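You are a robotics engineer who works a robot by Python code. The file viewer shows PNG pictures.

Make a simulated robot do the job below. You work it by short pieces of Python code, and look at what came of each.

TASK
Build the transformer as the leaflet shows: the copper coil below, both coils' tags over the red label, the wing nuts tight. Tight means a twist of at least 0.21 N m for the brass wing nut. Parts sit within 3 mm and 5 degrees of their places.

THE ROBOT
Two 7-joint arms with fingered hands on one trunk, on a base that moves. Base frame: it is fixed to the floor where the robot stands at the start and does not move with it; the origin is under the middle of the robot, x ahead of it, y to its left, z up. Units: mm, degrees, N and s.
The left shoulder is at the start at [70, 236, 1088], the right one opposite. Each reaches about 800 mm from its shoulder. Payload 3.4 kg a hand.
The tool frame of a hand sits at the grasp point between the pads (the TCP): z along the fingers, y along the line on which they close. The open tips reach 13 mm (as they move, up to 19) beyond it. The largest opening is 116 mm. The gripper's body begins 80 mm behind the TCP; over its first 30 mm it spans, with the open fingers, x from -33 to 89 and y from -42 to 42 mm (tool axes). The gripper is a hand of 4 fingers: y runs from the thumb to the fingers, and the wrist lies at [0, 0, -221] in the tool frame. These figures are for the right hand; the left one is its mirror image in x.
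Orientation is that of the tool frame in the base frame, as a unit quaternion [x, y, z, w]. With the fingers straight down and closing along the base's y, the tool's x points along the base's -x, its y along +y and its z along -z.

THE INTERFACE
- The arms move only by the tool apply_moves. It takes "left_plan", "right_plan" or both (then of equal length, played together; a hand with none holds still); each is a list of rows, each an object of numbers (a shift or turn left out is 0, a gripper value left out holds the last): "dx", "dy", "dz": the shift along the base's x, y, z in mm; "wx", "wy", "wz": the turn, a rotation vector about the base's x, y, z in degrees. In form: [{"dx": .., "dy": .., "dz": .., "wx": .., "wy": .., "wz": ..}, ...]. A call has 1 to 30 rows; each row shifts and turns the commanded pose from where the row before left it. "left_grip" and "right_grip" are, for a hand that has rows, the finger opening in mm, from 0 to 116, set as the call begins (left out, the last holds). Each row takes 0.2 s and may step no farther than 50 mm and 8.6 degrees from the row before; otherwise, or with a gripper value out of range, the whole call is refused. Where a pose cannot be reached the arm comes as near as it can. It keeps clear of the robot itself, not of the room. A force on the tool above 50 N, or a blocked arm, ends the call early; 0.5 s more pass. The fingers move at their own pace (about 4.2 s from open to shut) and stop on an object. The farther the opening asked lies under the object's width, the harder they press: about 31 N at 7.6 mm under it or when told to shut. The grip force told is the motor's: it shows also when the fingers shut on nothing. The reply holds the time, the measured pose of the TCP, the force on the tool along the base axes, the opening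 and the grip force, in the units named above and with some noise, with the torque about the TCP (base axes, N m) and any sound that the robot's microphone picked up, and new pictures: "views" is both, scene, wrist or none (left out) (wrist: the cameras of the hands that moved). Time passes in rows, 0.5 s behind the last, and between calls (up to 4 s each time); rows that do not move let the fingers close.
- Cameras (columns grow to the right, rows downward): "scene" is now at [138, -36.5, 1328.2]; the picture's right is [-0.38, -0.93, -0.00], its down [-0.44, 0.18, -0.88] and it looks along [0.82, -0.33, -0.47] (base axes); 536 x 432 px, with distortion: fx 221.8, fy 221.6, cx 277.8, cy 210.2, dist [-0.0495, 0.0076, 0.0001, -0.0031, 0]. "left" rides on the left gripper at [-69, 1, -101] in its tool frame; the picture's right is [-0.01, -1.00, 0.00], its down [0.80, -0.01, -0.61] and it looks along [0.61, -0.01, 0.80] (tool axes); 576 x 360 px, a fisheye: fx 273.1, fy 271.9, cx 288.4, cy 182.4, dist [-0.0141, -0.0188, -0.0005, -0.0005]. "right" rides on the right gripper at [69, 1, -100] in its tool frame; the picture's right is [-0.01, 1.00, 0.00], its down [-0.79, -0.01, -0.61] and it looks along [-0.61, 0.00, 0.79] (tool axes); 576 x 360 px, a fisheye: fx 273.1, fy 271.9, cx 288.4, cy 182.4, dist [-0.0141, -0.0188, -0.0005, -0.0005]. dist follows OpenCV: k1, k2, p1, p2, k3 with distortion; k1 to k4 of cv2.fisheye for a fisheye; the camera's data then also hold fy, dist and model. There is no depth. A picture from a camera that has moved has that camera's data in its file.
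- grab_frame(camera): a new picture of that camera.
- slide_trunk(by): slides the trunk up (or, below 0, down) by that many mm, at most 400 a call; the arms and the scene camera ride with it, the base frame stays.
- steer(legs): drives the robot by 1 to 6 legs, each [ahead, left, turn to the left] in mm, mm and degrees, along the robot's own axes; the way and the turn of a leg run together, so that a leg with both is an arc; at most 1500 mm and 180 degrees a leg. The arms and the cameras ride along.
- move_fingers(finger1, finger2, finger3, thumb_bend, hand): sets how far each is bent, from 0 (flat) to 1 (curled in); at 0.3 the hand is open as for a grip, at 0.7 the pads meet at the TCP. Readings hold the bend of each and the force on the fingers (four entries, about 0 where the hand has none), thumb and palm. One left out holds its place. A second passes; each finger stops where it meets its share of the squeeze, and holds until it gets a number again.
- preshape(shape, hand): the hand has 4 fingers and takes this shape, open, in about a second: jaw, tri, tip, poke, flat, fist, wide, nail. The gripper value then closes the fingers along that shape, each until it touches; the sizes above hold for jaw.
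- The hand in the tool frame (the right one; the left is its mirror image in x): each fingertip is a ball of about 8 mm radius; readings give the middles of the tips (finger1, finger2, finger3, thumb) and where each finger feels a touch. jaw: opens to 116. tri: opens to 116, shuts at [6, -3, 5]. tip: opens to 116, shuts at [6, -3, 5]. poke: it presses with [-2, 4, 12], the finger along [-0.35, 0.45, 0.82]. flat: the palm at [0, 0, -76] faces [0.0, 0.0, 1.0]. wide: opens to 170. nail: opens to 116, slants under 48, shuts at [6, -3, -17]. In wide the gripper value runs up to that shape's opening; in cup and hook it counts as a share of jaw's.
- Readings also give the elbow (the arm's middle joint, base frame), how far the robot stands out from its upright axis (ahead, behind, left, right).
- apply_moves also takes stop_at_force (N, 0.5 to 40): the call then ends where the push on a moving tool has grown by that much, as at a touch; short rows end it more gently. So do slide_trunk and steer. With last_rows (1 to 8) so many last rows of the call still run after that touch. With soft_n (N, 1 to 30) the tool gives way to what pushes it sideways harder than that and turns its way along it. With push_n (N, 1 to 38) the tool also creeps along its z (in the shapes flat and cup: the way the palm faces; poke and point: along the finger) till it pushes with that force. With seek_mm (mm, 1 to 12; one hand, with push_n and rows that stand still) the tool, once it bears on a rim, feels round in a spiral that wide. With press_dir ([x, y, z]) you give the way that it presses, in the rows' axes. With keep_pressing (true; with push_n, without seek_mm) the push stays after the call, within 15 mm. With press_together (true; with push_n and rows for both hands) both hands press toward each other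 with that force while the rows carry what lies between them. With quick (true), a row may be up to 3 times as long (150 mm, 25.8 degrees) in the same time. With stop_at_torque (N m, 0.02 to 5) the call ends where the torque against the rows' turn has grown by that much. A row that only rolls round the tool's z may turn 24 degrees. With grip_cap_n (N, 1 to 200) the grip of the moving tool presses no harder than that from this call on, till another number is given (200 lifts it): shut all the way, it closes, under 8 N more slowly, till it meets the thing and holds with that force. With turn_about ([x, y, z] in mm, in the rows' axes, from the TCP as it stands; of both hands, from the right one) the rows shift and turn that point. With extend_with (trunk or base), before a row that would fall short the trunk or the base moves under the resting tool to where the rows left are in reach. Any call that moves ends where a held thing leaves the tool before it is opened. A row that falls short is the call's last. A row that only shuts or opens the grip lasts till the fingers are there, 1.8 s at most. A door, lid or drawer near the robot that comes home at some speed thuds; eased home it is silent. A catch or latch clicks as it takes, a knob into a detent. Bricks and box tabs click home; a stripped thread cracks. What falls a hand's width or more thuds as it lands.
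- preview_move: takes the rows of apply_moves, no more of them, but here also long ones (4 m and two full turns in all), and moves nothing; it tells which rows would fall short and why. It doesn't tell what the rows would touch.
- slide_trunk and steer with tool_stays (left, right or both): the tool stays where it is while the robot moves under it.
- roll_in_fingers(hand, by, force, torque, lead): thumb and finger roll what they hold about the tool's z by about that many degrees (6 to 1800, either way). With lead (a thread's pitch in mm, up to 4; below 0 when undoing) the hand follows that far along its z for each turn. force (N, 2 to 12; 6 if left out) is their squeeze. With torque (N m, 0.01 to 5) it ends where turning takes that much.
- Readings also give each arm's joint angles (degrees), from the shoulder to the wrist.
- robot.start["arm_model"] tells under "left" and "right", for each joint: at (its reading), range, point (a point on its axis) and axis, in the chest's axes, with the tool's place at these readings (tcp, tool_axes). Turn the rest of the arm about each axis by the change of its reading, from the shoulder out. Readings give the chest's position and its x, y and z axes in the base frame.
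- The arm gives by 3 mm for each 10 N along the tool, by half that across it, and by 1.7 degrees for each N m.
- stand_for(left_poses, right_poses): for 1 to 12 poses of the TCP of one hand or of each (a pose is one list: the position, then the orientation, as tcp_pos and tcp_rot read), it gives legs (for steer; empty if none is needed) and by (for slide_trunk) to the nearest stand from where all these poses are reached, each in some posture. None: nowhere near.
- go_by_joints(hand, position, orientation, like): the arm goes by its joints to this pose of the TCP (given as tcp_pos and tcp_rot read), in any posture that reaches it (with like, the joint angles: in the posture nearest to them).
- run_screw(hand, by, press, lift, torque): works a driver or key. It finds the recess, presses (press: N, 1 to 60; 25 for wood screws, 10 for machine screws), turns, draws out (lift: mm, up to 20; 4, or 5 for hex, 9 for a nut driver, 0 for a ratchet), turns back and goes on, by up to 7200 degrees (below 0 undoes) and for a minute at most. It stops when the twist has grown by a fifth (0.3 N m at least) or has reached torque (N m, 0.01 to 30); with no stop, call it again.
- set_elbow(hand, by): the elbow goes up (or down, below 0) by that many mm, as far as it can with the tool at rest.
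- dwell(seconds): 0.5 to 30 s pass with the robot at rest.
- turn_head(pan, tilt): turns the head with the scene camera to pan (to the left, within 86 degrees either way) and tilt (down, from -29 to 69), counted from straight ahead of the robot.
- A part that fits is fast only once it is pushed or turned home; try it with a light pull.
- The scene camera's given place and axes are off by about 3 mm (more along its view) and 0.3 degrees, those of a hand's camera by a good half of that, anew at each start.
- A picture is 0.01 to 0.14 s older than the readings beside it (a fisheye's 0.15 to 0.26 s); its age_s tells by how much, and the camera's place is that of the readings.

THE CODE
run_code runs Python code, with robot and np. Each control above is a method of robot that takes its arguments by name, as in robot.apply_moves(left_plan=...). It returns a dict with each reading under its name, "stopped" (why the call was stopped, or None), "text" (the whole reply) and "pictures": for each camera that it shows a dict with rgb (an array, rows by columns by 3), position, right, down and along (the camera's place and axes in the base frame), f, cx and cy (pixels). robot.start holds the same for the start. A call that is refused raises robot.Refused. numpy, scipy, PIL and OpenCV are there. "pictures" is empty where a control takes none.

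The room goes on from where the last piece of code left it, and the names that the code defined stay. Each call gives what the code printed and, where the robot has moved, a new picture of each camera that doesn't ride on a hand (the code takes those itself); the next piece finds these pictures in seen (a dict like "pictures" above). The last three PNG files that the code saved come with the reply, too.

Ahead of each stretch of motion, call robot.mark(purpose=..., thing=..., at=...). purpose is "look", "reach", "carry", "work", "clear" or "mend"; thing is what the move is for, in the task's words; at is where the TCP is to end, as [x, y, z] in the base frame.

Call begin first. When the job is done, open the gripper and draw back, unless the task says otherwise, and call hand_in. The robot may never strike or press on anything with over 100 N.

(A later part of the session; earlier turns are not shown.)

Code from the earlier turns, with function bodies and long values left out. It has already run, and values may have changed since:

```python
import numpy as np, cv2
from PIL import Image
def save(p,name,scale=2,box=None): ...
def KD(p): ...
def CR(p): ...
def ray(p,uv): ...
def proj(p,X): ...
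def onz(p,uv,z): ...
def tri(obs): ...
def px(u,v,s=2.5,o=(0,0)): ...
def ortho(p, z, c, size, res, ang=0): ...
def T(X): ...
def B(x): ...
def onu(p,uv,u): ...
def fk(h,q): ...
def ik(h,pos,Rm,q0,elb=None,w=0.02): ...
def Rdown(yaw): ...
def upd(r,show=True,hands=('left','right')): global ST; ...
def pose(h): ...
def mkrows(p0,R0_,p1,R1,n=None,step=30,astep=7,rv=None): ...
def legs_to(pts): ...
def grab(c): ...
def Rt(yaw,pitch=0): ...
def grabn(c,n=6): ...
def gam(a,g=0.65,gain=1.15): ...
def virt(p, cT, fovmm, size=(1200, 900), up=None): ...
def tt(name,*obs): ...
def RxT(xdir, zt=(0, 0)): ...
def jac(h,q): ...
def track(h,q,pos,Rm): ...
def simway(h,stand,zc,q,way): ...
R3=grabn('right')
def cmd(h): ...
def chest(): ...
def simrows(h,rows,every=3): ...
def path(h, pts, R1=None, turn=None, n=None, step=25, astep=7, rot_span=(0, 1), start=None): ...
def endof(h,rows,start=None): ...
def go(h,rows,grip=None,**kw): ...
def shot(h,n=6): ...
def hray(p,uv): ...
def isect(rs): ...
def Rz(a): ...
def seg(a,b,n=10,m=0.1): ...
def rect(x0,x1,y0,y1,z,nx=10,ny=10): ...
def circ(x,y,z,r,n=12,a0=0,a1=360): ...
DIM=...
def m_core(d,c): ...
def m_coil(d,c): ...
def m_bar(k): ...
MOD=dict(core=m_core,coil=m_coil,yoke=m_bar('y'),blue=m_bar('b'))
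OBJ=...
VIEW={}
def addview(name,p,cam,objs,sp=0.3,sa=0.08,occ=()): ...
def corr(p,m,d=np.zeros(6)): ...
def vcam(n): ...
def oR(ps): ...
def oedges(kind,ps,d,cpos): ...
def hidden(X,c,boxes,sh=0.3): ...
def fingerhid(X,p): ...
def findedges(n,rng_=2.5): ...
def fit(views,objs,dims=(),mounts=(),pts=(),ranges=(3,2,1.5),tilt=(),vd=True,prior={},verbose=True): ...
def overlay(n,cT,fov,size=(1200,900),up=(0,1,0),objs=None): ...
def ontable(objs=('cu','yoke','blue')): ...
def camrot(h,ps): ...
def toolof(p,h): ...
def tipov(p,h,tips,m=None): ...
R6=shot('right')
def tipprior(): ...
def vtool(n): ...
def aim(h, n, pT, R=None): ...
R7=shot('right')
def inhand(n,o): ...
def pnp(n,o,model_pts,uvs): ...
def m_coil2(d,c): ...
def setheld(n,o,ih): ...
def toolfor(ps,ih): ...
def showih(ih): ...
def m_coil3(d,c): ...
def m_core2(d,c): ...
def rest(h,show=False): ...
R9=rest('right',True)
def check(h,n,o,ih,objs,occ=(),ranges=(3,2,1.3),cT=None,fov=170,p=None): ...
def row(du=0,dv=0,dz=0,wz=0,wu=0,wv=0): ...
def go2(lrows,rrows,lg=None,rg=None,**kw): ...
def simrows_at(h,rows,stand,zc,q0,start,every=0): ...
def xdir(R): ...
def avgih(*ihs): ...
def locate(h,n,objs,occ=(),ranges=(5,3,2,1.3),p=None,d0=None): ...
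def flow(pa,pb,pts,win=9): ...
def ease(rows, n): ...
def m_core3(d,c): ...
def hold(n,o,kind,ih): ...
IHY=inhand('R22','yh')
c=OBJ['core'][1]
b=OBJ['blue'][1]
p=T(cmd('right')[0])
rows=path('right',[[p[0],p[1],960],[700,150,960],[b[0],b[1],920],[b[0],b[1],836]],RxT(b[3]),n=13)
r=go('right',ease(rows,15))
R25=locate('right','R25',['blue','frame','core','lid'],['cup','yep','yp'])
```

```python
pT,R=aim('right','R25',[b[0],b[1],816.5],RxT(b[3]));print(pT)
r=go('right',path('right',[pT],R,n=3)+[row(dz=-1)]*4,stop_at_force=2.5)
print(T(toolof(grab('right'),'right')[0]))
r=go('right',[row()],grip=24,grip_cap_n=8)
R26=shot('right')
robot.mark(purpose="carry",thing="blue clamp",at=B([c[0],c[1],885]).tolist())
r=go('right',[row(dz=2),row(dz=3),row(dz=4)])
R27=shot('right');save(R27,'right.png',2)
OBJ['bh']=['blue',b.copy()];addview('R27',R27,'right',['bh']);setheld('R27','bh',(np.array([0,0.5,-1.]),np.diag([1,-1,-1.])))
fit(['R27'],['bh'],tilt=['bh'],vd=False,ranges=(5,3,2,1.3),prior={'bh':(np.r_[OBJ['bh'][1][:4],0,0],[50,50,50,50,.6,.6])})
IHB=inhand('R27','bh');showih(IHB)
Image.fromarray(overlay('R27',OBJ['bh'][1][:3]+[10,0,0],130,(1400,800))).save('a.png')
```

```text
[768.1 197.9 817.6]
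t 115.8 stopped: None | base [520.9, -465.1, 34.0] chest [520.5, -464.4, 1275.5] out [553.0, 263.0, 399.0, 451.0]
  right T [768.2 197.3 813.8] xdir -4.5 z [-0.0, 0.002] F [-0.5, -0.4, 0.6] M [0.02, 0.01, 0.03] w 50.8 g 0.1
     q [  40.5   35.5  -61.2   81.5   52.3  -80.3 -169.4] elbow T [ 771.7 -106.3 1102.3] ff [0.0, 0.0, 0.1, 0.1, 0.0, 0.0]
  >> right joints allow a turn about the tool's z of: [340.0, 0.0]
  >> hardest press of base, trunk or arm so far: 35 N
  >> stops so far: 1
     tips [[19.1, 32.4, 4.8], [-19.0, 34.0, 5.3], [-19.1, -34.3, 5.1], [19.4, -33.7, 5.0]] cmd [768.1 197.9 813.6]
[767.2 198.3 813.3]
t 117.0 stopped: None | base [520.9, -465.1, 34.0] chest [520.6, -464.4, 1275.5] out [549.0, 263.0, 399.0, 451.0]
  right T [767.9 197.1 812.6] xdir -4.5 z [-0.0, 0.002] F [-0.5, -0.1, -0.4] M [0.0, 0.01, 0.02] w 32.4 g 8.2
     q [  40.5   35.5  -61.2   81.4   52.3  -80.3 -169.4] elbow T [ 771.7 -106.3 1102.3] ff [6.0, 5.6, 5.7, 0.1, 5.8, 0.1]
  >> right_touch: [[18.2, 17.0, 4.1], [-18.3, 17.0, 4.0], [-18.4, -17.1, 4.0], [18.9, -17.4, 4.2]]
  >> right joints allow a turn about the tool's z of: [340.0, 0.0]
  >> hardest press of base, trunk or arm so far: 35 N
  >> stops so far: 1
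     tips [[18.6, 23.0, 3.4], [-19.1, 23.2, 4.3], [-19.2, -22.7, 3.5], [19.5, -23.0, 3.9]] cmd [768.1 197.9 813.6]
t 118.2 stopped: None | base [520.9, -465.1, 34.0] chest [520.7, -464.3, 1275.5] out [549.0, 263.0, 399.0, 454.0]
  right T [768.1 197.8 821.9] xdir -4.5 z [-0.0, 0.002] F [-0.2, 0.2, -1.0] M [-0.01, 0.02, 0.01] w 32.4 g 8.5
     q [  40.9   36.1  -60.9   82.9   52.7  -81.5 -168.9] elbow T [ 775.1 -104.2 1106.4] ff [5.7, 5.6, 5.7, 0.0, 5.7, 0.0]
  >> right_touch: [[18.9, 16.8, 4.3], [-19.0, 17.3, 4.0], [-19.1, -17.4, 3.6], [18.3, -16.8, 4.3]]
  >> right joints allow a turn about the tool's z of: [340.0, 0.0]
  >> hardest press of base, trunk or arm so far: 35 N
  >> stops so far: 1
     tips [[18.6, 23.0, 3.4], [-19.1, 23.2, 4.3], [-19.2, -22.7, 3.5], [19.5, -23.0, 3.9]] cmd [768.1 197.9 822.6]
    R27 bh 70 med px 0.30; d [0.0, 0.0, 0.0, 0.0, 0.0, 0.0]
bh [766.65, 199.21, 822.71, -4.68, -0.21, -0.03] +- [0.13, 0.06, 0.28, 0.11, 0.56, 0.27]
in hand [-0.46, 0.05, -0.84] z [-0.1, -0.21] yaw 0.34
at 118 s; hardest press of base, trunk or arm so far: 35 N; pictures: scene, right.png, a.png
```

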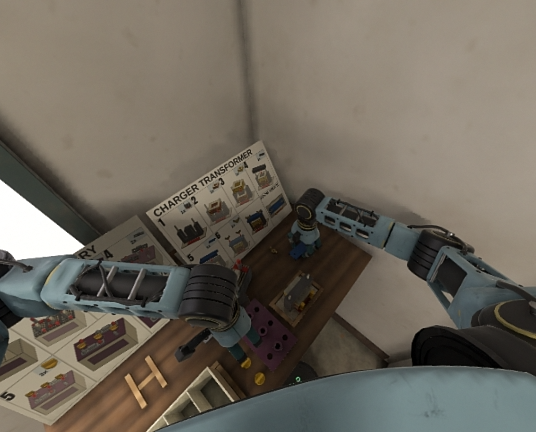

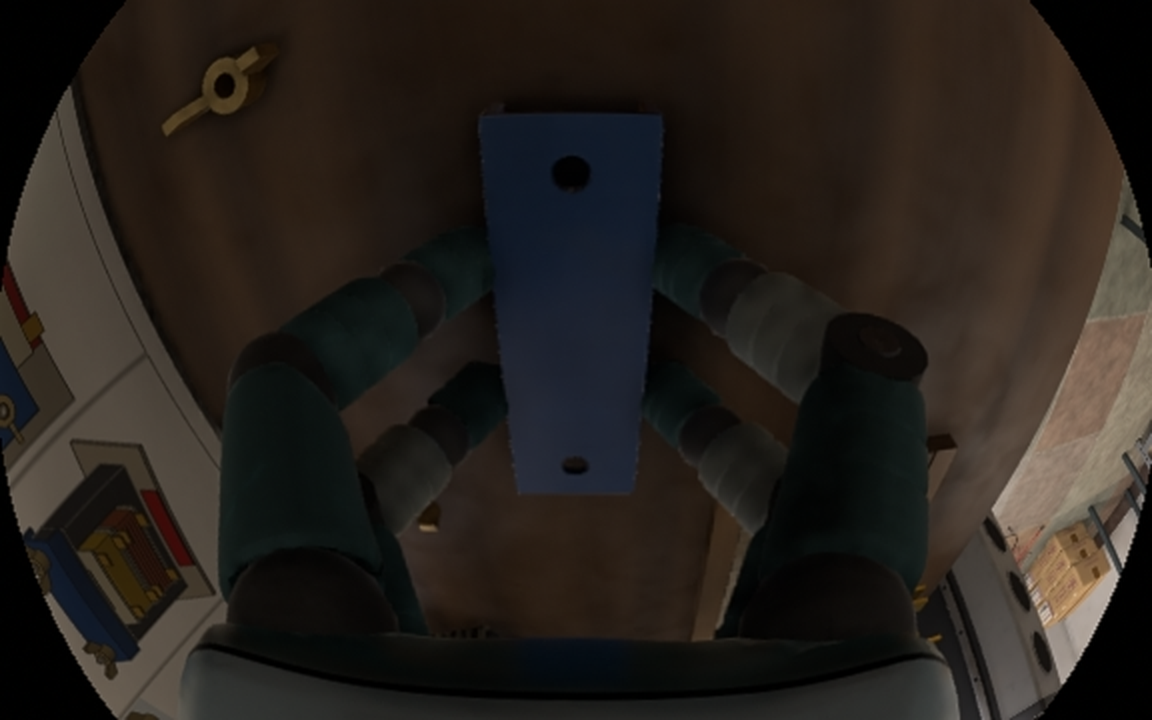

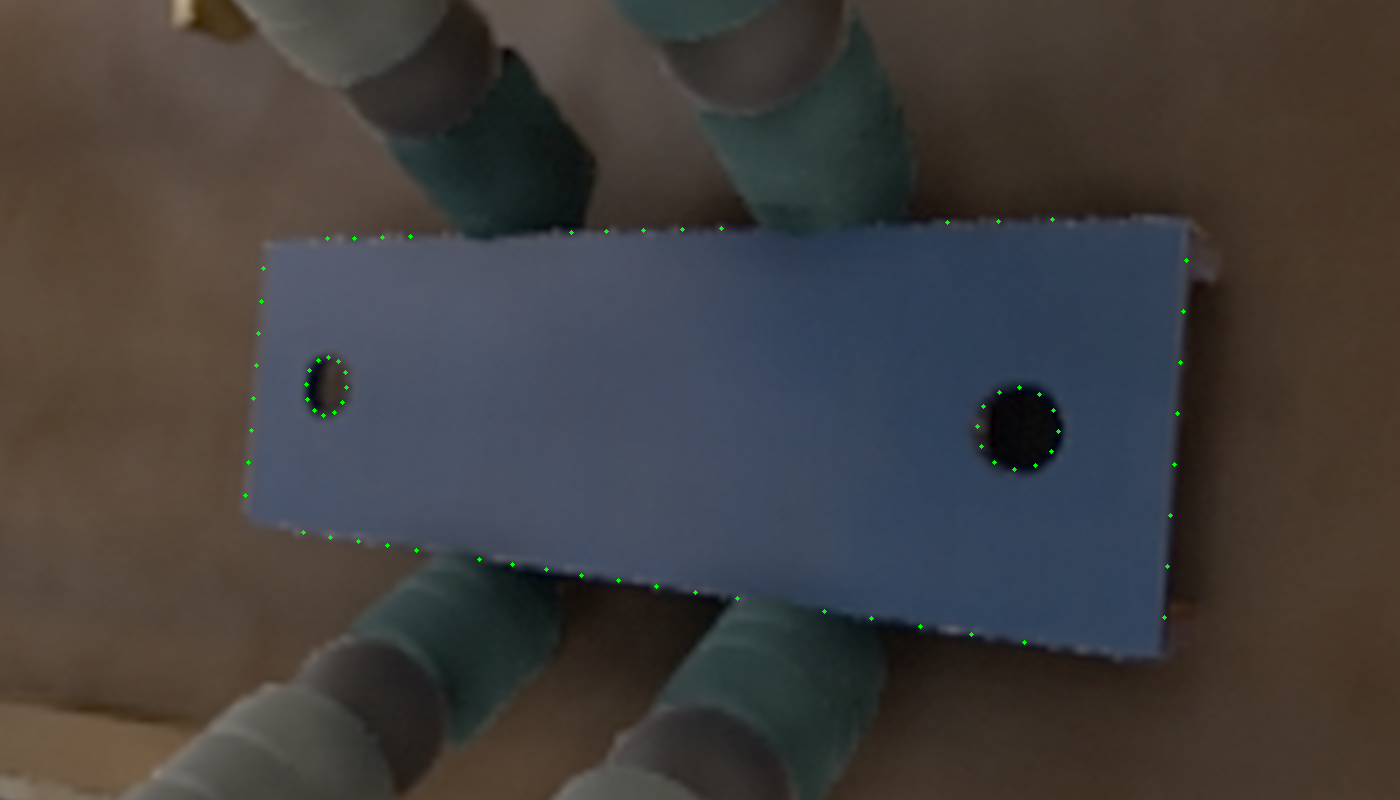

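```python
DIM['br']=3.5
pT,R=toolfor(np.array([c[0],c[1],907,c[3],0,0]),IHB);p=T(cmd('right')[0])
rows=ease(path('right',[[p[0],p[1],930],[700,150,975],[pT[0],pT[1],975],[pT[0],pT[1],935],pT],R,n=40),17)
assert simrows('right',rows,2)<830
r=go('right',rows);assert r['stopped'] is None
R28=check('right','R28','bh',IHB,['core','frame','lid','yep'],occ=['cup','yp'],ranges=(5,3,2,1.3),fov=160)
L11=shot('left');save(virt(L11,[600,107,900],80,(900,900)),'b.png',1)
```

```text
sim 0 [766. 197. 829.] [  41.   37.  -61.   84.   53.  -82. -169.] err 0 elbow [ 779. -103. 1108.]
   sim 2 [764. 195. 857.] [  42.   39.  -60.   89.   54.  -86. -167.] err 0 elbow [ 786. -107. 1116.]
   sim 4 [753. 187. 892.] [  43.   41.  -58.   96.   57.  -91. -164.] err 0 elbow [ 794. -115. 1125.]
   sim 6 [733. 174. 923.] [  43.   44.  -57.  105.   58.  -95. -160.] err 0 elbow [ 800. -123. 1131.]
   sim 8 [707. 157. 945.] [  43.   45.  -56.  113.   60.  -99. -155.] err 0 elbow [ 803. -131. 1134.]
   sim 10 [677. 137. 956.] [  41.   46.  -56.  121.   60. -101. -150.] err 0 elbow [ 803. -137. 1132.]
   sim 12 [645. 117. 951.] [  39.   46.  -58.  127.   58. -102. -144.] err 0 elbow [ 798. -143. 1124.]
   sim 14 [628. 107. 924.] [  36.   46.  -62.  128.   53.  -99. -143.] err 0 elbow [ 792. -149. 1114.]
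   sim 16 [627. 106. 908.] [  35.   46.  -64.  126.   51.  -97. -144.] err 0 elbow [ 790. -152. 1111.]
t 122.0 stopped: None | base [520.9, -465.1, 34.0] chest [520.3, -464.6, 1276.1] out [397.0, 263.0, 399.0, 487.0]
  right T [630.  106.5 905.8] xdir 0.3 z [0.0, 0.0] F [0.0, 0.9, -0.7] M [0.01, -0.03, -0.01] w 32.4 g 8.3
     q [  37.5   46.4  -66.6  126.1   52.1  -95.  -142.8] elbow T [ 796.3 -148.1 1119.6] ff [5.8, 5.7, 5.7, 0.0, 5.8, 0.1]
  >> right_touch: [[18.9, 17.1, 4.2], [-19.0, 16.7, 3.6], [-19.5, -16.9, 4.2], [19.1, -16.8, 4.3]]
  >> right joints allow a turn about the tool's z of: [340.0, -30.0]
  >> hardest press of base, trunk or arm so far: 35 N
  >> stops so far: 1
     tips [[18.6, 23.0, 3.4], [-19.1, 23.2, 4.3], [-19.2, -22.7, 3.5], [19.5, -23.0, 3.9]] cmd [628.6 107.2 906.2]
t 122.5 stopped: None | base [520.9, -465.1, 34.0] chest [520.2, -464.6, 1276.1] out [397.0, 263.0, 399.0, 487.0]
  right T [629.8 106.5 905.8] xdir 0.3 z [0.0, 0.0] F [0.6, 0.5, -0.7] M [0.03, 0.02, 0.01] w 32.4 g 7.5
     q [  37.4   46.5  -66.6  126.1   52.1  -95.  -142.8] elbow T [ 796.3 -148.1 1119.6] ff [5.6, 5.7, 5.7, 0.0, 5.7, 0.0]
  >> right_touch: [[18.8, 16.6, 3.8], [-19.3, 16.9, 3.9], [-19.3, -17.4, 4.3], [19.1, -16.2, 4.6]]
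  >> hardest press of base, trunk or arm so far: 35 N
  >> stops so far: 1
    R28 bh 67 med px 0.28;    R28 core 22 med px 0.22;    R28 frame 35 med px 0.08;    R28 lid 28 med px 0.18;    R28 yep 35 med px 0.23; d [0.31, -0.21, -0.88, -0.11, 0.01, -0.02]
bh [628.05, 107.37, 905.28, 0.29, -0.31, 0.68] +- [0.23, 0.16, 0.43, 0.14, 1.12, 0.35]
in hand [-0.47, 0.09, 0.18] z [0.49, -0.31] yaw 0.21
tool by cam [628.5 107.5 905.5] rel core [-0.12, 0.18, 37.17, 0.12, -0.31, 0.68]
at 122 s; hardest press of base, trunk or arm so far: 35 N; pictures: scene, a.png, b.png
```

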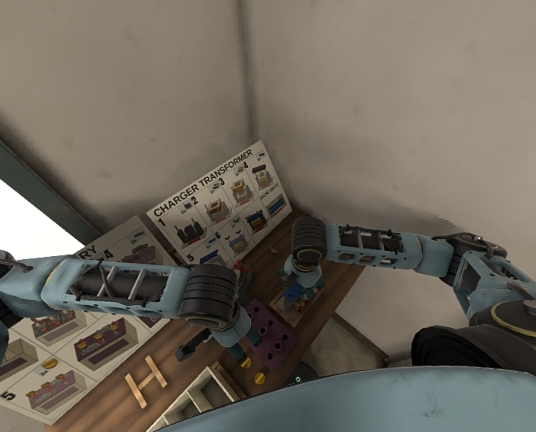

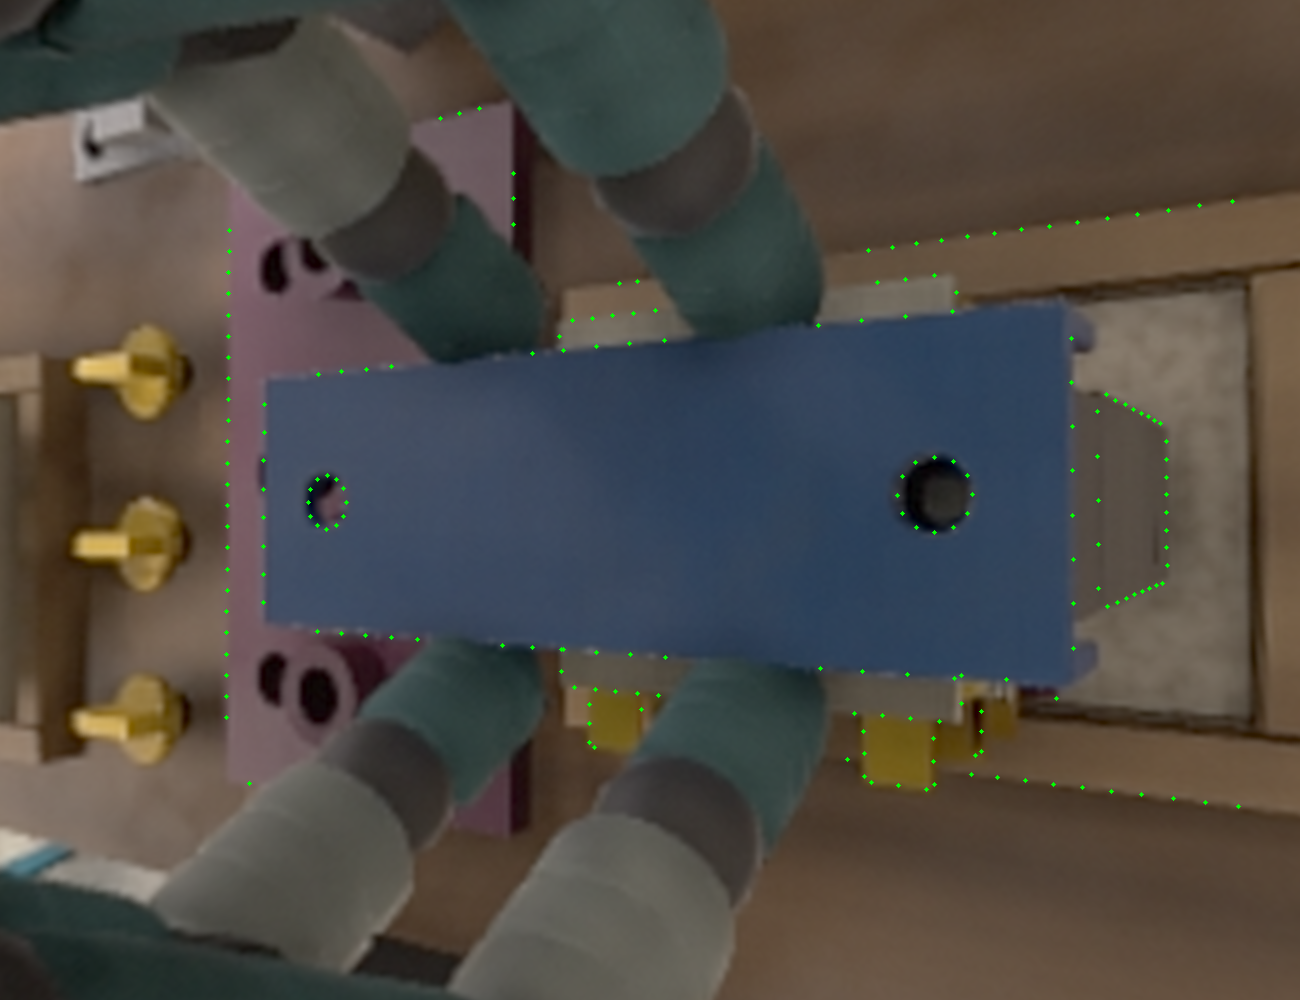

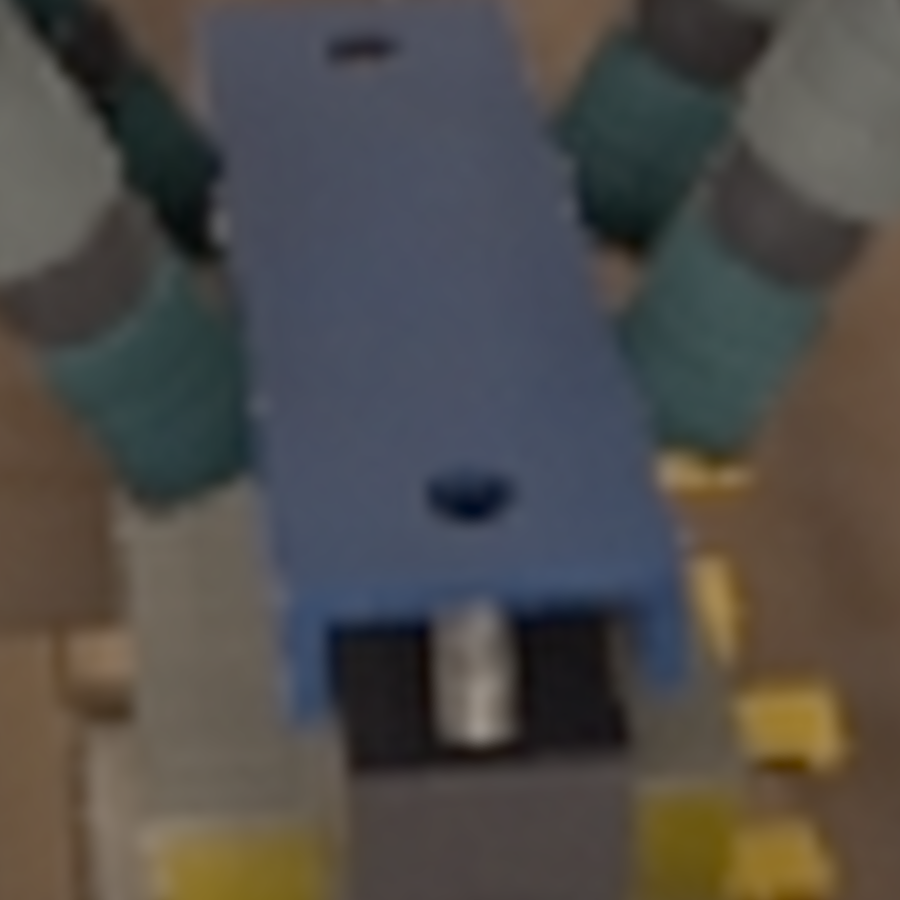

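```python
rows=[row(.1,-.15,-1)]+[row(dz=-1)]*4+[row(dz=-2)]*6+[row(dz=-1)]*4
r=go('right',rows,stop_at_force=4)
R29=locate('right','R29',['core','frame','lid'],['cup','yep','yp'],p=shot('right'))
save(virt(R29,[635,107,880],160,(1300,900),up=(0,1,0)),'a.png',1)
L12=shot('left');save(virt(L12,[600,107,890],80,(900,900)),'b.png',1)
n1=virt(R25,[841,270,810],55,(700,700),up=(0,1,0));n2=virt(R27,[841,270,810],55,(700,700),up=(0,1,0));n3=virt(R7,[841,270,810],55,(700,700));n4=virt(R6,[841,270,810],55,(700,700));n5=virt(R9,[695,267,810],55,(700,700),up=(0,1,0));n6=virt(R3,[695,267,810],55,(700,700),up=(0,1,0))
Image.fromarray(np.vstack([np.hstack([n1['rgb'],n2['rgb'],n3['rgb']]),np.hstack([n4['rgb'],n5['rgb'],n6['rgb']])])).save('c.png')
```

```text
t 125.9 stopped: None | base [520.9, -465.1, 34.0] chest [520.2, -464.5, 1276.1] out [396.0, 263.0, 399.0, 485.0]
  right T [628.8 104.6 885.5] xdir 0.3 z [0.0, 0.0] F [0.7, 0.3, -0.8] M [0.0, -0.01, -0.01] w 32.3 g 7.7
     q [  36.    46.3  -68.3  124.    49.7  -92.3 -143.5] elbow T [ 790.1 -153.5 1118.1] ff [6.0, 6.2, 6.7, 0.1, 5.8, 0.0]
  >> right_touch: [[18.5, 15.7, 4.3], [-19.1, 17.8, 3.5], [-18.4, -16.1, 4.0], [19.0, -17.1, 3.7]]
  >> right joints allow a turn about the tool's z of: [360.0, -30.0]
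  >> hardest press of base, trunk or arm so far: 35 N
  >> stops so far: 1
     tips [[18.6, 23.0, 3.4], [-18.7, 22.9, 3.7], [-19.1, -21.9, 4.0], [19.5, -23.0, 3.9]] cmd [628.7 107.1 885.2]
    R29 core 62 med px 0.20;    R29 frame 32 med px 0.08;    R29 lid 23 med px 0.09; d [0.37, -0.66, -0.63, -0.06, 0.06, 0.05]
tool by cam [628.1 106.2 885.7] xdir 0.50 read [628.8 104.6 885.5]
at 126 s; hardest press of base, trunk or arm so far: 35 N; pictures: scene, a.png, b.png
```

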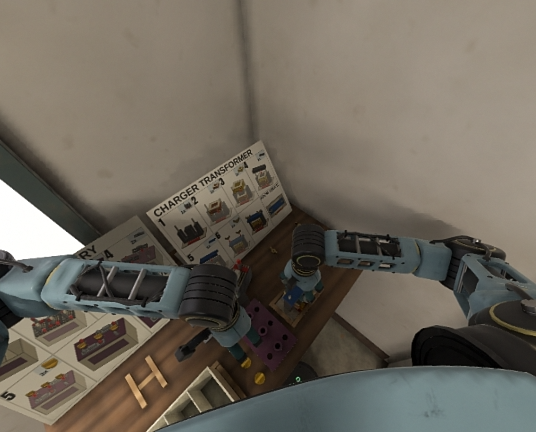

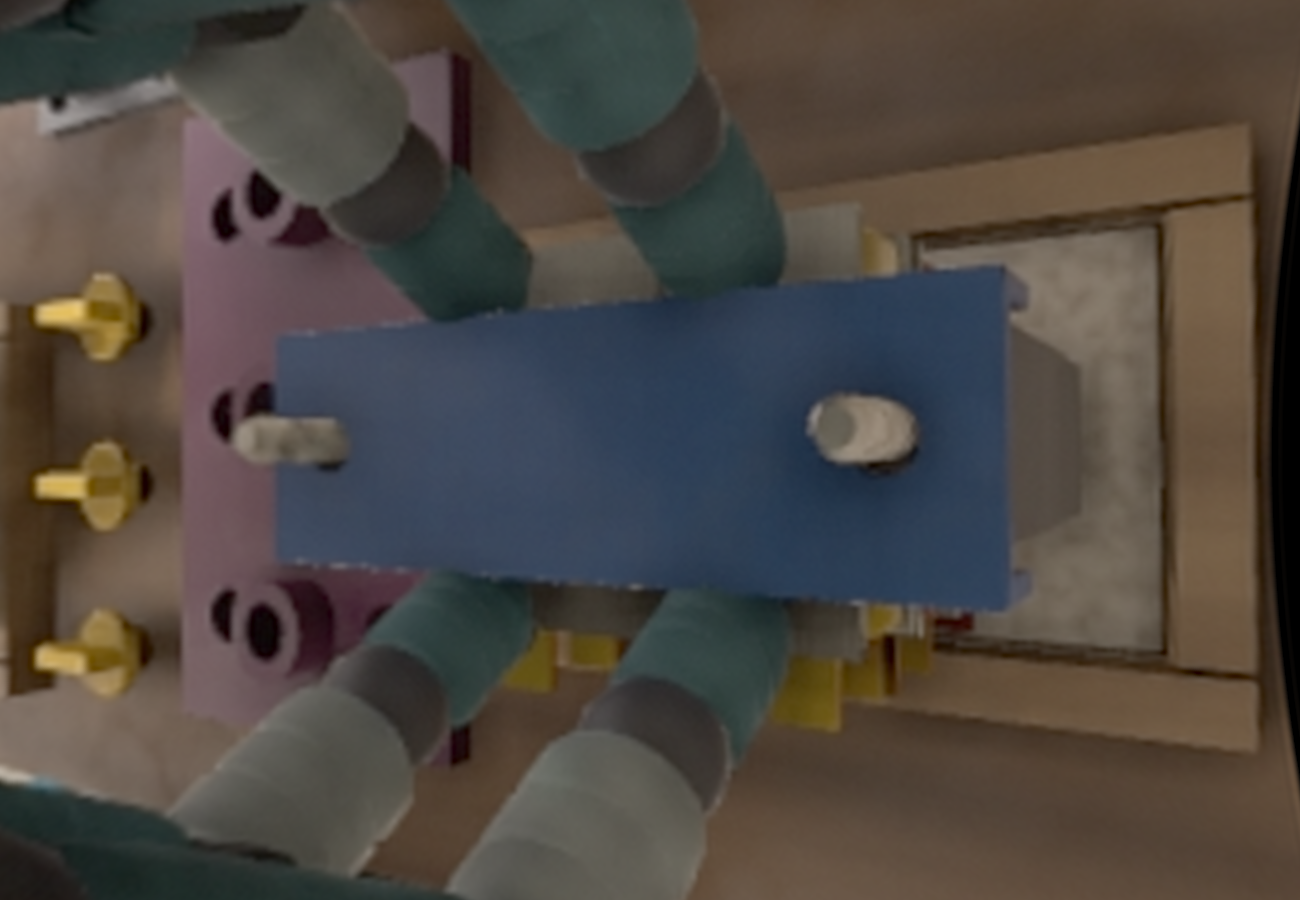

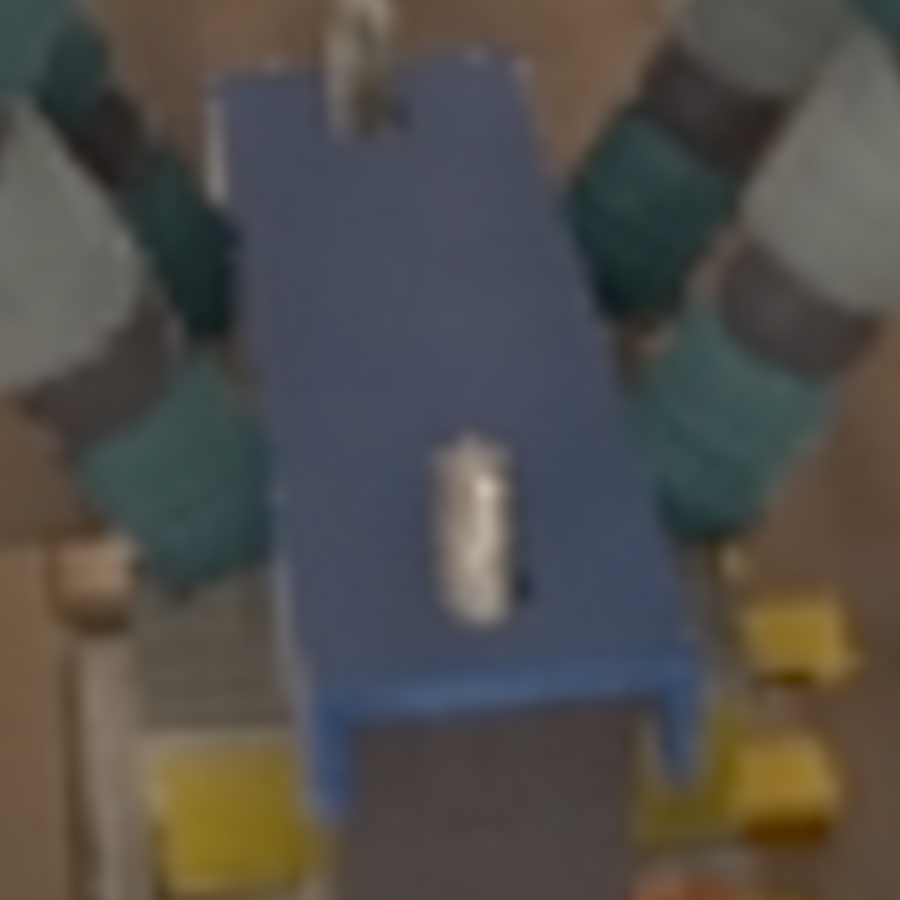

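View /workdir/runs/start0/c.png

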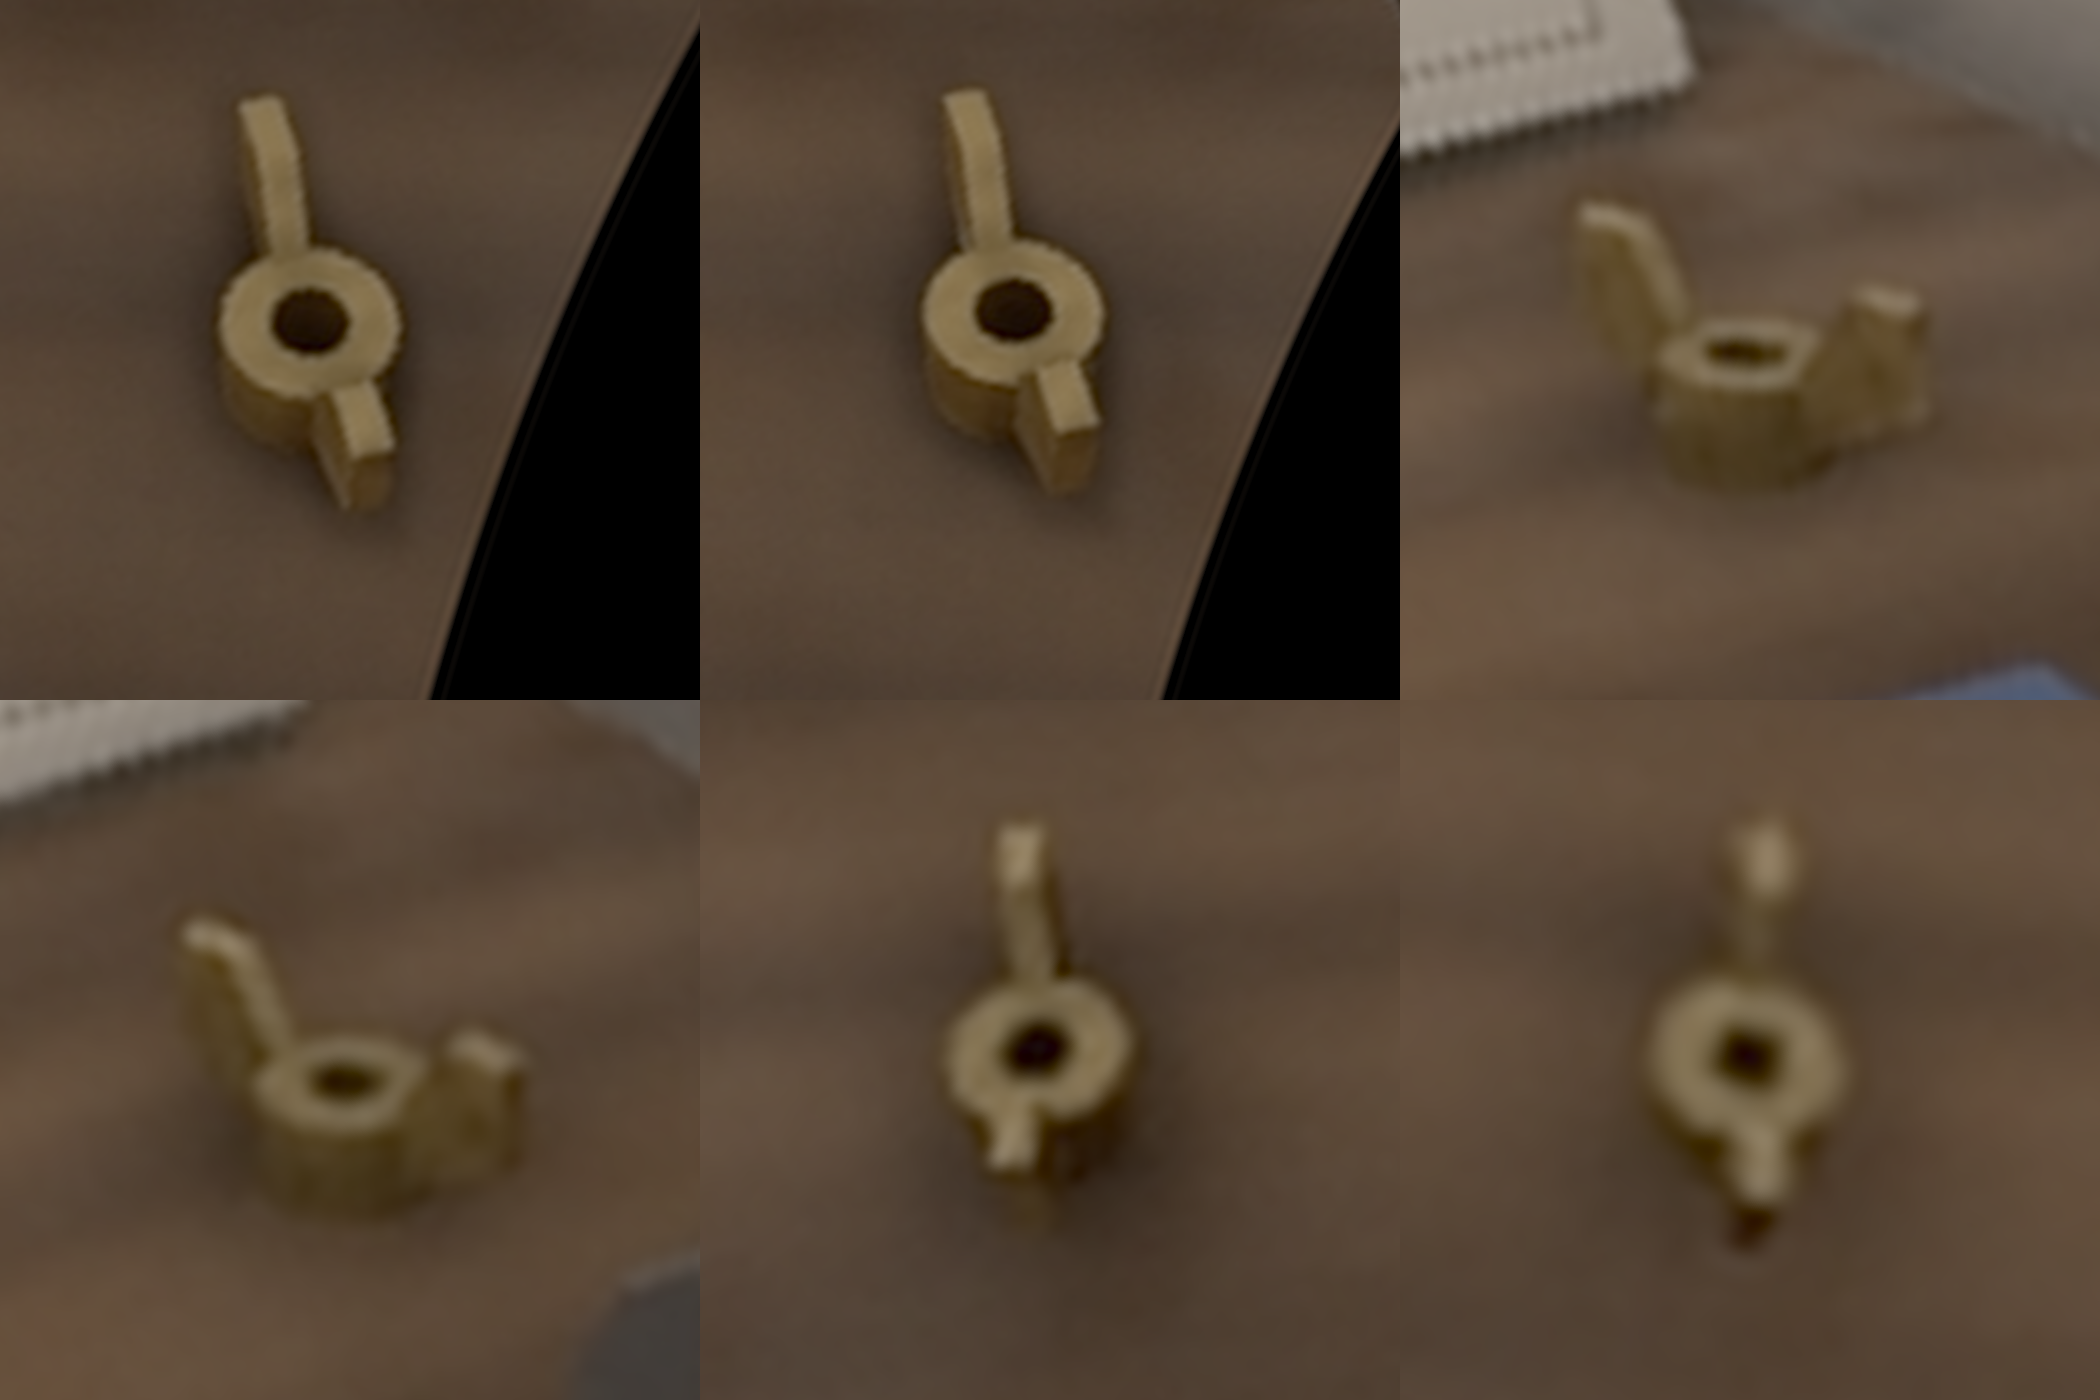

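```python
def cv_(n,q,uv):
    # pixel of a virtual view q (made from the uncorrected picture) -> (corrected camera, raw pixel)
    p=VIEW[n]['p'];return vcam(n),proj(p,p['position']+100*ray(q,np.array(uv,float)))
A=lambda uv:cv_('R25',n1,uv);Bq=lambda uv:cv_('R7',n3,uv)
h=tt('hole',A((310,321)),Bq((346,352)))
t1=tt('far tip top',A((260,97)),Bq((188,208)));t2=tt('near tip top',A((375,452)),Bq((511,305)))
t3=tt('near tip low',A((365,508)),Bq((520,418)));t4=tt('near shoulder',A((350,386)),Bq((462,292)))
print(np.linalg.norm((t1-t2)[:2]),np.linalg.norm((t3-h)[:2]),np.linalg.norm((t4-h)[:2]),np.degrees(np.arctan2(*(t1-t2)[[1,0]])))
X=[T(onz(*A(uv),h[2])) for uv in[(220,322),(402,322),(272,321),(349,321)]];print('body d',np.linalg.norm(X[0]-X[1]),'hole d',np.linalg.norm(X[2]-X[3]))
X=[T(onz(*A(uv),t1[2])) for uv in[(353,456),(394,448)]];print('wing t',np.linalg.norm(X[0]-X[1]))
C_=lambda uv:cv_('R9',n5,uv)
h1=T(onz(*C_((338,350)),h[2]));a_=T(onz(*C_((320,124)),t1[2]));b_=T(onz(*C_((310,464)),t1[2]));print('nut1',h1,a_,b_,np.degrees(np.arctan2(*(a_-b_)[[1,0]])))
```

```text
hole [840.3 270.9 808.8] [0.2, 0.1]
far tip top [835.9 286.8 817. ] [0.3, 0.1]
near tip top [844.6 255.1 817. ] [0.5, 0.2]
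near tip low [844.8 254.7 808. ] [0.6, 0.3]
near shoulder [843.2 260.1 816.9] [0.7, 0.3]
32.87716932188885 16.84586556512263 11.204600751728114 105.46077227489084
body d 14.498831689643488 hole d 6.135887262183933
wing t 3.0345836407724267
nut1 [694.8 266.8 808.8] [694.8 283.4 817. ] [694.2 250.  817. ] 88.92237794455718
at 126 s; hardest press of base, trunk or arm so far: 35 N; pictures: none, as the robot has not moved
```

```python
DIM.update(nR=7.1,nr=3.07,nL=16.5,nT=1.5,nW=8.2,nH=8.5,nS=11.2)
def m_nut(d,c):
    # origin: middle of the body's top face; wings along x
    E=[circ(0,0,0,d['nr'],14),circ(0,0,0,d['nR'],9,25,155),circ(0,0,0,d['nR'],9,205,335),circ(0,0,-d['nH'],d['nR'],7,25,155),circ(0,0,-d['nH'],d['nR'],7,205,335)];Bx=[(-5.3,5.3,-5.3,5.3,-d['nH'],0),(-6.8,6.8,-2.8,2.8,-d['nH'],0),(-2.8,2.8,-6.8,6.8,-d['nH'],0)]
    for s in(-1,1):
        for t in(-1,1):E+=[seg((s*d['nS'],t*d['nT'],d['nW']),(s*d['nL'],t*d['nT'],d['nW']),3,.2),seg((s*d['nR'],t*d['nT'],0),(s*d['nS'],t*d['nT'],d['nW']),3,.3)]
        E.append(seg((s*d['nL'],-1,d['nW']),(s*d['nL'],1,d['nW']),2,.3));Bx.append((min(s*10,s*d['nL']),max(s*10,s*d['nL']),-d['nT'],d['nT'],-2,d['nW']))
    return np.vstack(E),Bx
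MOD['nut']=m_nut
OBJ['n1']=['nut',np.array([694.6,266.8,808.8,88.9-180,0,0.])];OBJ['n2']=['nut',np.array([840.3,270.9,808.8,105.5-180,0,0.])]
OBJ['bp']=['blue',np.array([c[0],c[1]-.6,886.5,c[3],0,0.])]
p=T(cmd('right')[0]);n=OBJ['n1'][1]
rows=ease(path('right',[[p[0],p[1],965],[670,200,965],[n[0],n[1],930],[n[0],n[1],840]],RxT(n[3]),n=40,rot_span=(.12,.9)),19)
assert simrows('right',rows+[row(dz=-23)],4)<830;print(robot.preview_move(right_plan=rows+[row(dz=-23)])['text'])
robot.mark(purpose="clear",thing="blue clamp",at=B([p[0],p[1],940]).tolist())
r=go('right',[row()],grip=44)
r=go('right',rows[:4]);assert r['stopped'] is None
robot.mark(purpose="reach",thing="first wing nut",at=B([n[0],n[1],817.5]).tolist())
r=go('right',rows[4:],grip=20);assert r['stopped'] is None
R30=rest('right');addview('R30',R30,'right',['n1','n2'],sp=.7,sa=.15);fit(['R30'],[],ranges=(5,3,2,1.3));print(T(vtool('R30')[0]));showih(inhand('R30','n1'))
save(R30,'right.png',2);Image.fromarray(overlay('R30',n[:3],60,(900,900))).save('a.png')
```

```text
sim 0 [627. 105. 892.] [  36.   46.  -68.  125.   50.  -93. -143.] err 0 elbow [ 792. -151. 1116.]
   sim 4 [637. 130. 938.] [  40.   43.  -62.  124.   56. -100. -132.] err 0 elbow [ 793. -129. 1121.]
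   sim 8 [662. 189. 945.] [  44.   34.  -57.  109.   55. -103. -112.] err 0 elbow [ 777.  -88. 1113.]
   sim 12 [683. 242. 913.] [  44.   25.  -55.   91.   49. -100.  -94.] err 0 elbow [ 751.  -54. 1103.]
   sim 16 [692. 264. 856.] [ 42.  18. -54.  76.  43. -92. -79.] err 0 elbow [ 725.  -38. 1088.]
   sim 19 [692. 265. 819.] [ 40.  16. -55.  70.  41. -86. -81.] err 0 elbow [ 715.  -36. 1082.]
every row is in reach
right fingertips at the last pose, as now bent (base frame): [[963.0, -283.0, 813.0], [980.0, -249.0, 813.0], [1020.0, -267.0, 813.0], [1005.0, -302.0, 813.0]]
t 127.4 stopped: None | base [520.9, -465.1, 34.0] chest [520.0, -464.7, 1276.1] out [398.0, 263.0, 399.0, 486.0]
  right T [628.9 104.5 885.4] xdir 0.3 z [0.0, 0.0] F [-0.2, -0.1, 0.3] M [0.01, 0.0, 0.02] w 44.0 g 0.1
     q [  36.    46.3  -68.3  123.9   49.6  -92.2 -143.6] elbow T [ 790.1 -153.5 1118.1] ff [0.1, 0.0, 0.0, 0.0, 0.1, 0.0]
  >> right joints allow a turn about the tool's z of: [360.0, -30.0]
  >> hardest press of base, trunk or arm so far: 35 N
  >> stops so far: 1
     tips [[18.9, 28.5, 4.0], [-19.6, 28.8, 4.6], [-18.4, -29.8, 4.1], [18.8, -30.7, 5.1]] cmd [628.7 107.1 885.2]
t 128.8 stopped: None | base [520.9, -465.1, 34.0] chest [520.1, -464.6, 1276.1] out [414.0, 263.0, 399.0, 483.0]
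  right T [634.5 119.2 926.4] xdir -4.7 z [-0.002, 0.002] F [0.3, 0.2, 0.5] M [-0.03, -0.03, 0.0] w 43.9 g 0.1
     q [  39.8   45.   -63.9  125.4   55.3  -98.1 -138.6] elbow T [ 795.6 -137.3 1121.8] ff [0.0, 0.0, 0.0, 0.1, 0.0, 0.0]
  >> right joints allow a turn about the tool's z of: [320.0, -40.0]
  >> hardest press of base, trunk or arm so far: 35 N
  >> stops so far: 1
     tips [[18.7, 30.4, 3.9], [-19.0, 30.6, 3.1], [-18.4, -29.8, 4.1], [18.8, -30.7, 5.1]] cmd [634.7 120.7 926. ]
t 132.3 stopped: None | base [520.9, -465.1, 34.0] chest [519.5, -464.6, 1275.8] out [554.0, 263.0, 400.0, 374.0]
  right T [694.  265.7 840.3] xdir -90.9 z [-0.002, 0.004] F [0.3, 0.5, 0.7] M [-0.02, 0.01, 0.01] w 19.6 g 0.0
     q [ 41.5  17.7 -55.3  74.6  42.4 -89.4 -79.3] elbow T [ 723.1  -38.7 1085.4] ff [0.0, 0.0, 0.0, 0.0, 0.1, 0.0]
  >> right joints allow a turn about the tool's z of: [220.0, -100.0]
  >> hardest press of base, trunk or arm so far: 35 N
  >> stops so far: 1
     tips [[19.0, 18.3, 5.0], [-18.8, 17.9, 4.7], [-18.7, -17.5, 4.9], [19.0, -18.2, 5.2]] cmd [694.6 266.8 840. ]
    R30 n1 67 med px 0.21;    R30 n2 60 med px 0.11; d [0.66, 0.39, -0.41, 0.02, -0.04, 0.0]
[693.8 266.8 839.6]
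in hand [0.11, -0.78, 30.76] z [-0.14, 0.02] yaw 0.14
at 133 s; hardest press of base, trunk or arm so far: 35 N; pictures: scene, right.png, a.png
```

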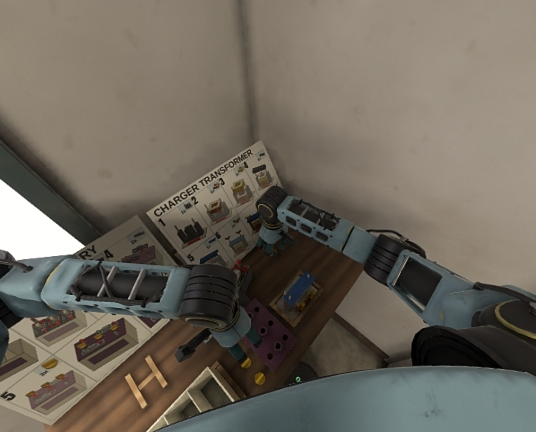

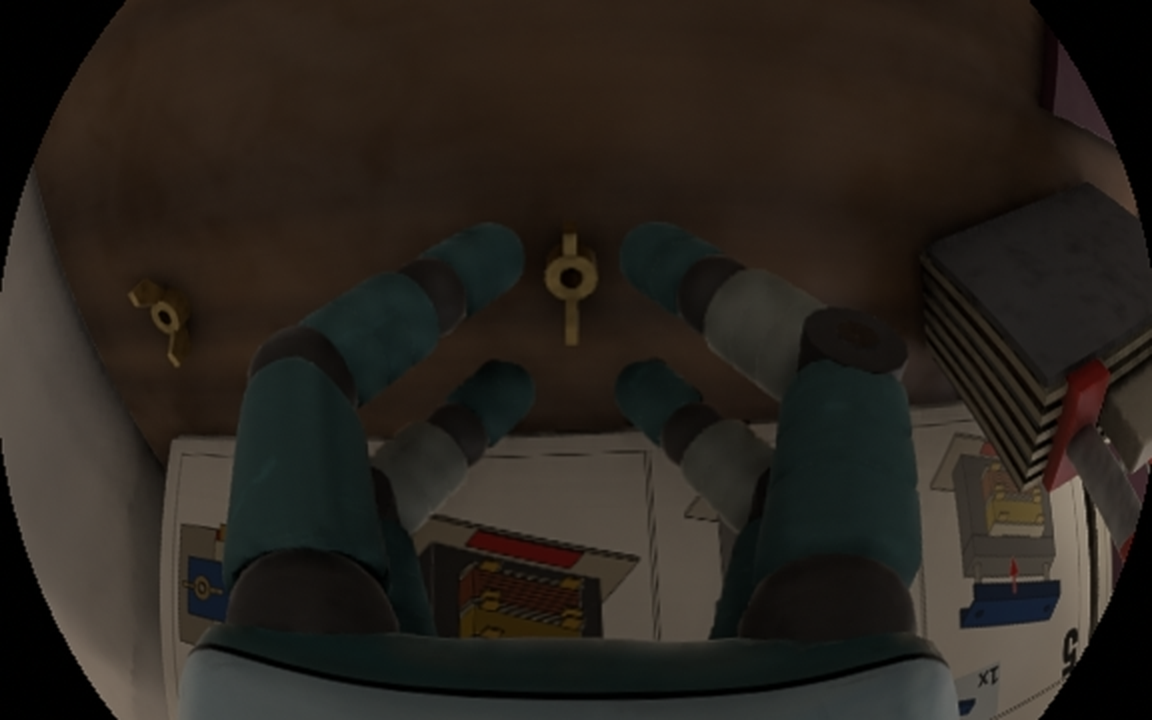

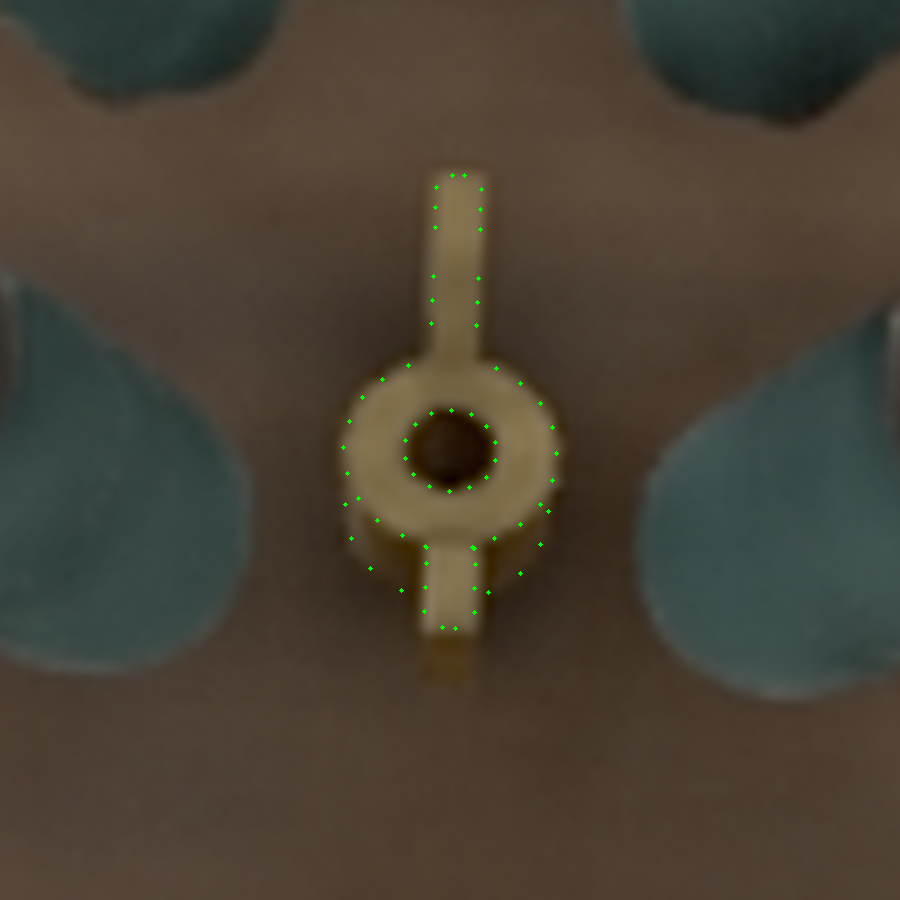

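```python
fit(['R30'],[],dims=['nR','nr','nL','nT'],ranges=(1.3,))
pT,R=aim('right','R30',[n[0],n[1],817.0],RxT(n[3]))
r=go('right',ease(path('right',[pT],R,n=4),4))
R31=locate('right','R31',['n1','n2'],d0=VIEW['R30']['d']);showih(inhand('R31','n1'))
save(virt(vcam('R31'),T(vtool('R31')[0])-[0,0,5],70,(900,900),up=(0,1,0)),'a.png',1)
Image.fromarray(tipov(R31,'right',[[19,17.8,5],[-19,17.8,5],[-19,-17.8,5],[19,-17.8,5]])).save('b.png')
```

```text
R30 n1 67 med px 0.11;    R30 n2 60 med px 0.12; d [0.65, 0.35, -0.39, 0.01, -0.04, 0.0]
{'nR': 7.04, 'nr': 3.09, 'nL': 16.63, 'nT': 1.67}
t 134.1 stopped: None | base [520.9, -465.1, 34.0] chest [519.5, -464.4, 1275.8] out [555.0, 263.0, 400.0, 366.0]
  right T [693.5 265.8 815.9] xdir -90.9 z [0.004, -0.005] F [0.7, 0.2, -0.3] M [-0.02, 0.01, 0.01] w 19.6 g 0.0
     q [ 41.   16.  -56.4  69.7  41.3 -86.1 -80.7] elbow T [ 716.3  -31.9 1085.5] ff [0.0, 0.0, 0.0, 0.0, 0.0, 0.0]
  >> right joints allow a turn about the tool's z of: [230.0, -100.0]
  >> hardest press of base, trunk or arm so far: 35 N
  >> stops so far: 1
     tips [[19.0, 18.3, 5.0], [-18.8, 17.9, 4.7], [-18.7, -17.5, 4.9], [19.0, -18.2, 5.2]] cmd [695.4 266.8 817.4]
    R31 n1 65 med px 0.11;    R31 n2 60 med px 0.15; d [0.23, -0.9, -0.73, 0.06, 0.0, -0.03]
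tool by cam [694.9 267.1 815.9] xdir -90.94 read [693.6 265.6 815.8]
in hand [0.26, 0.31, 7.12] z [0.46, -0.25] yaw 0.16
at 135 s; hardest press of base, trunk or arm so far: 35 N; pictures: scene, a.png, b.png
```

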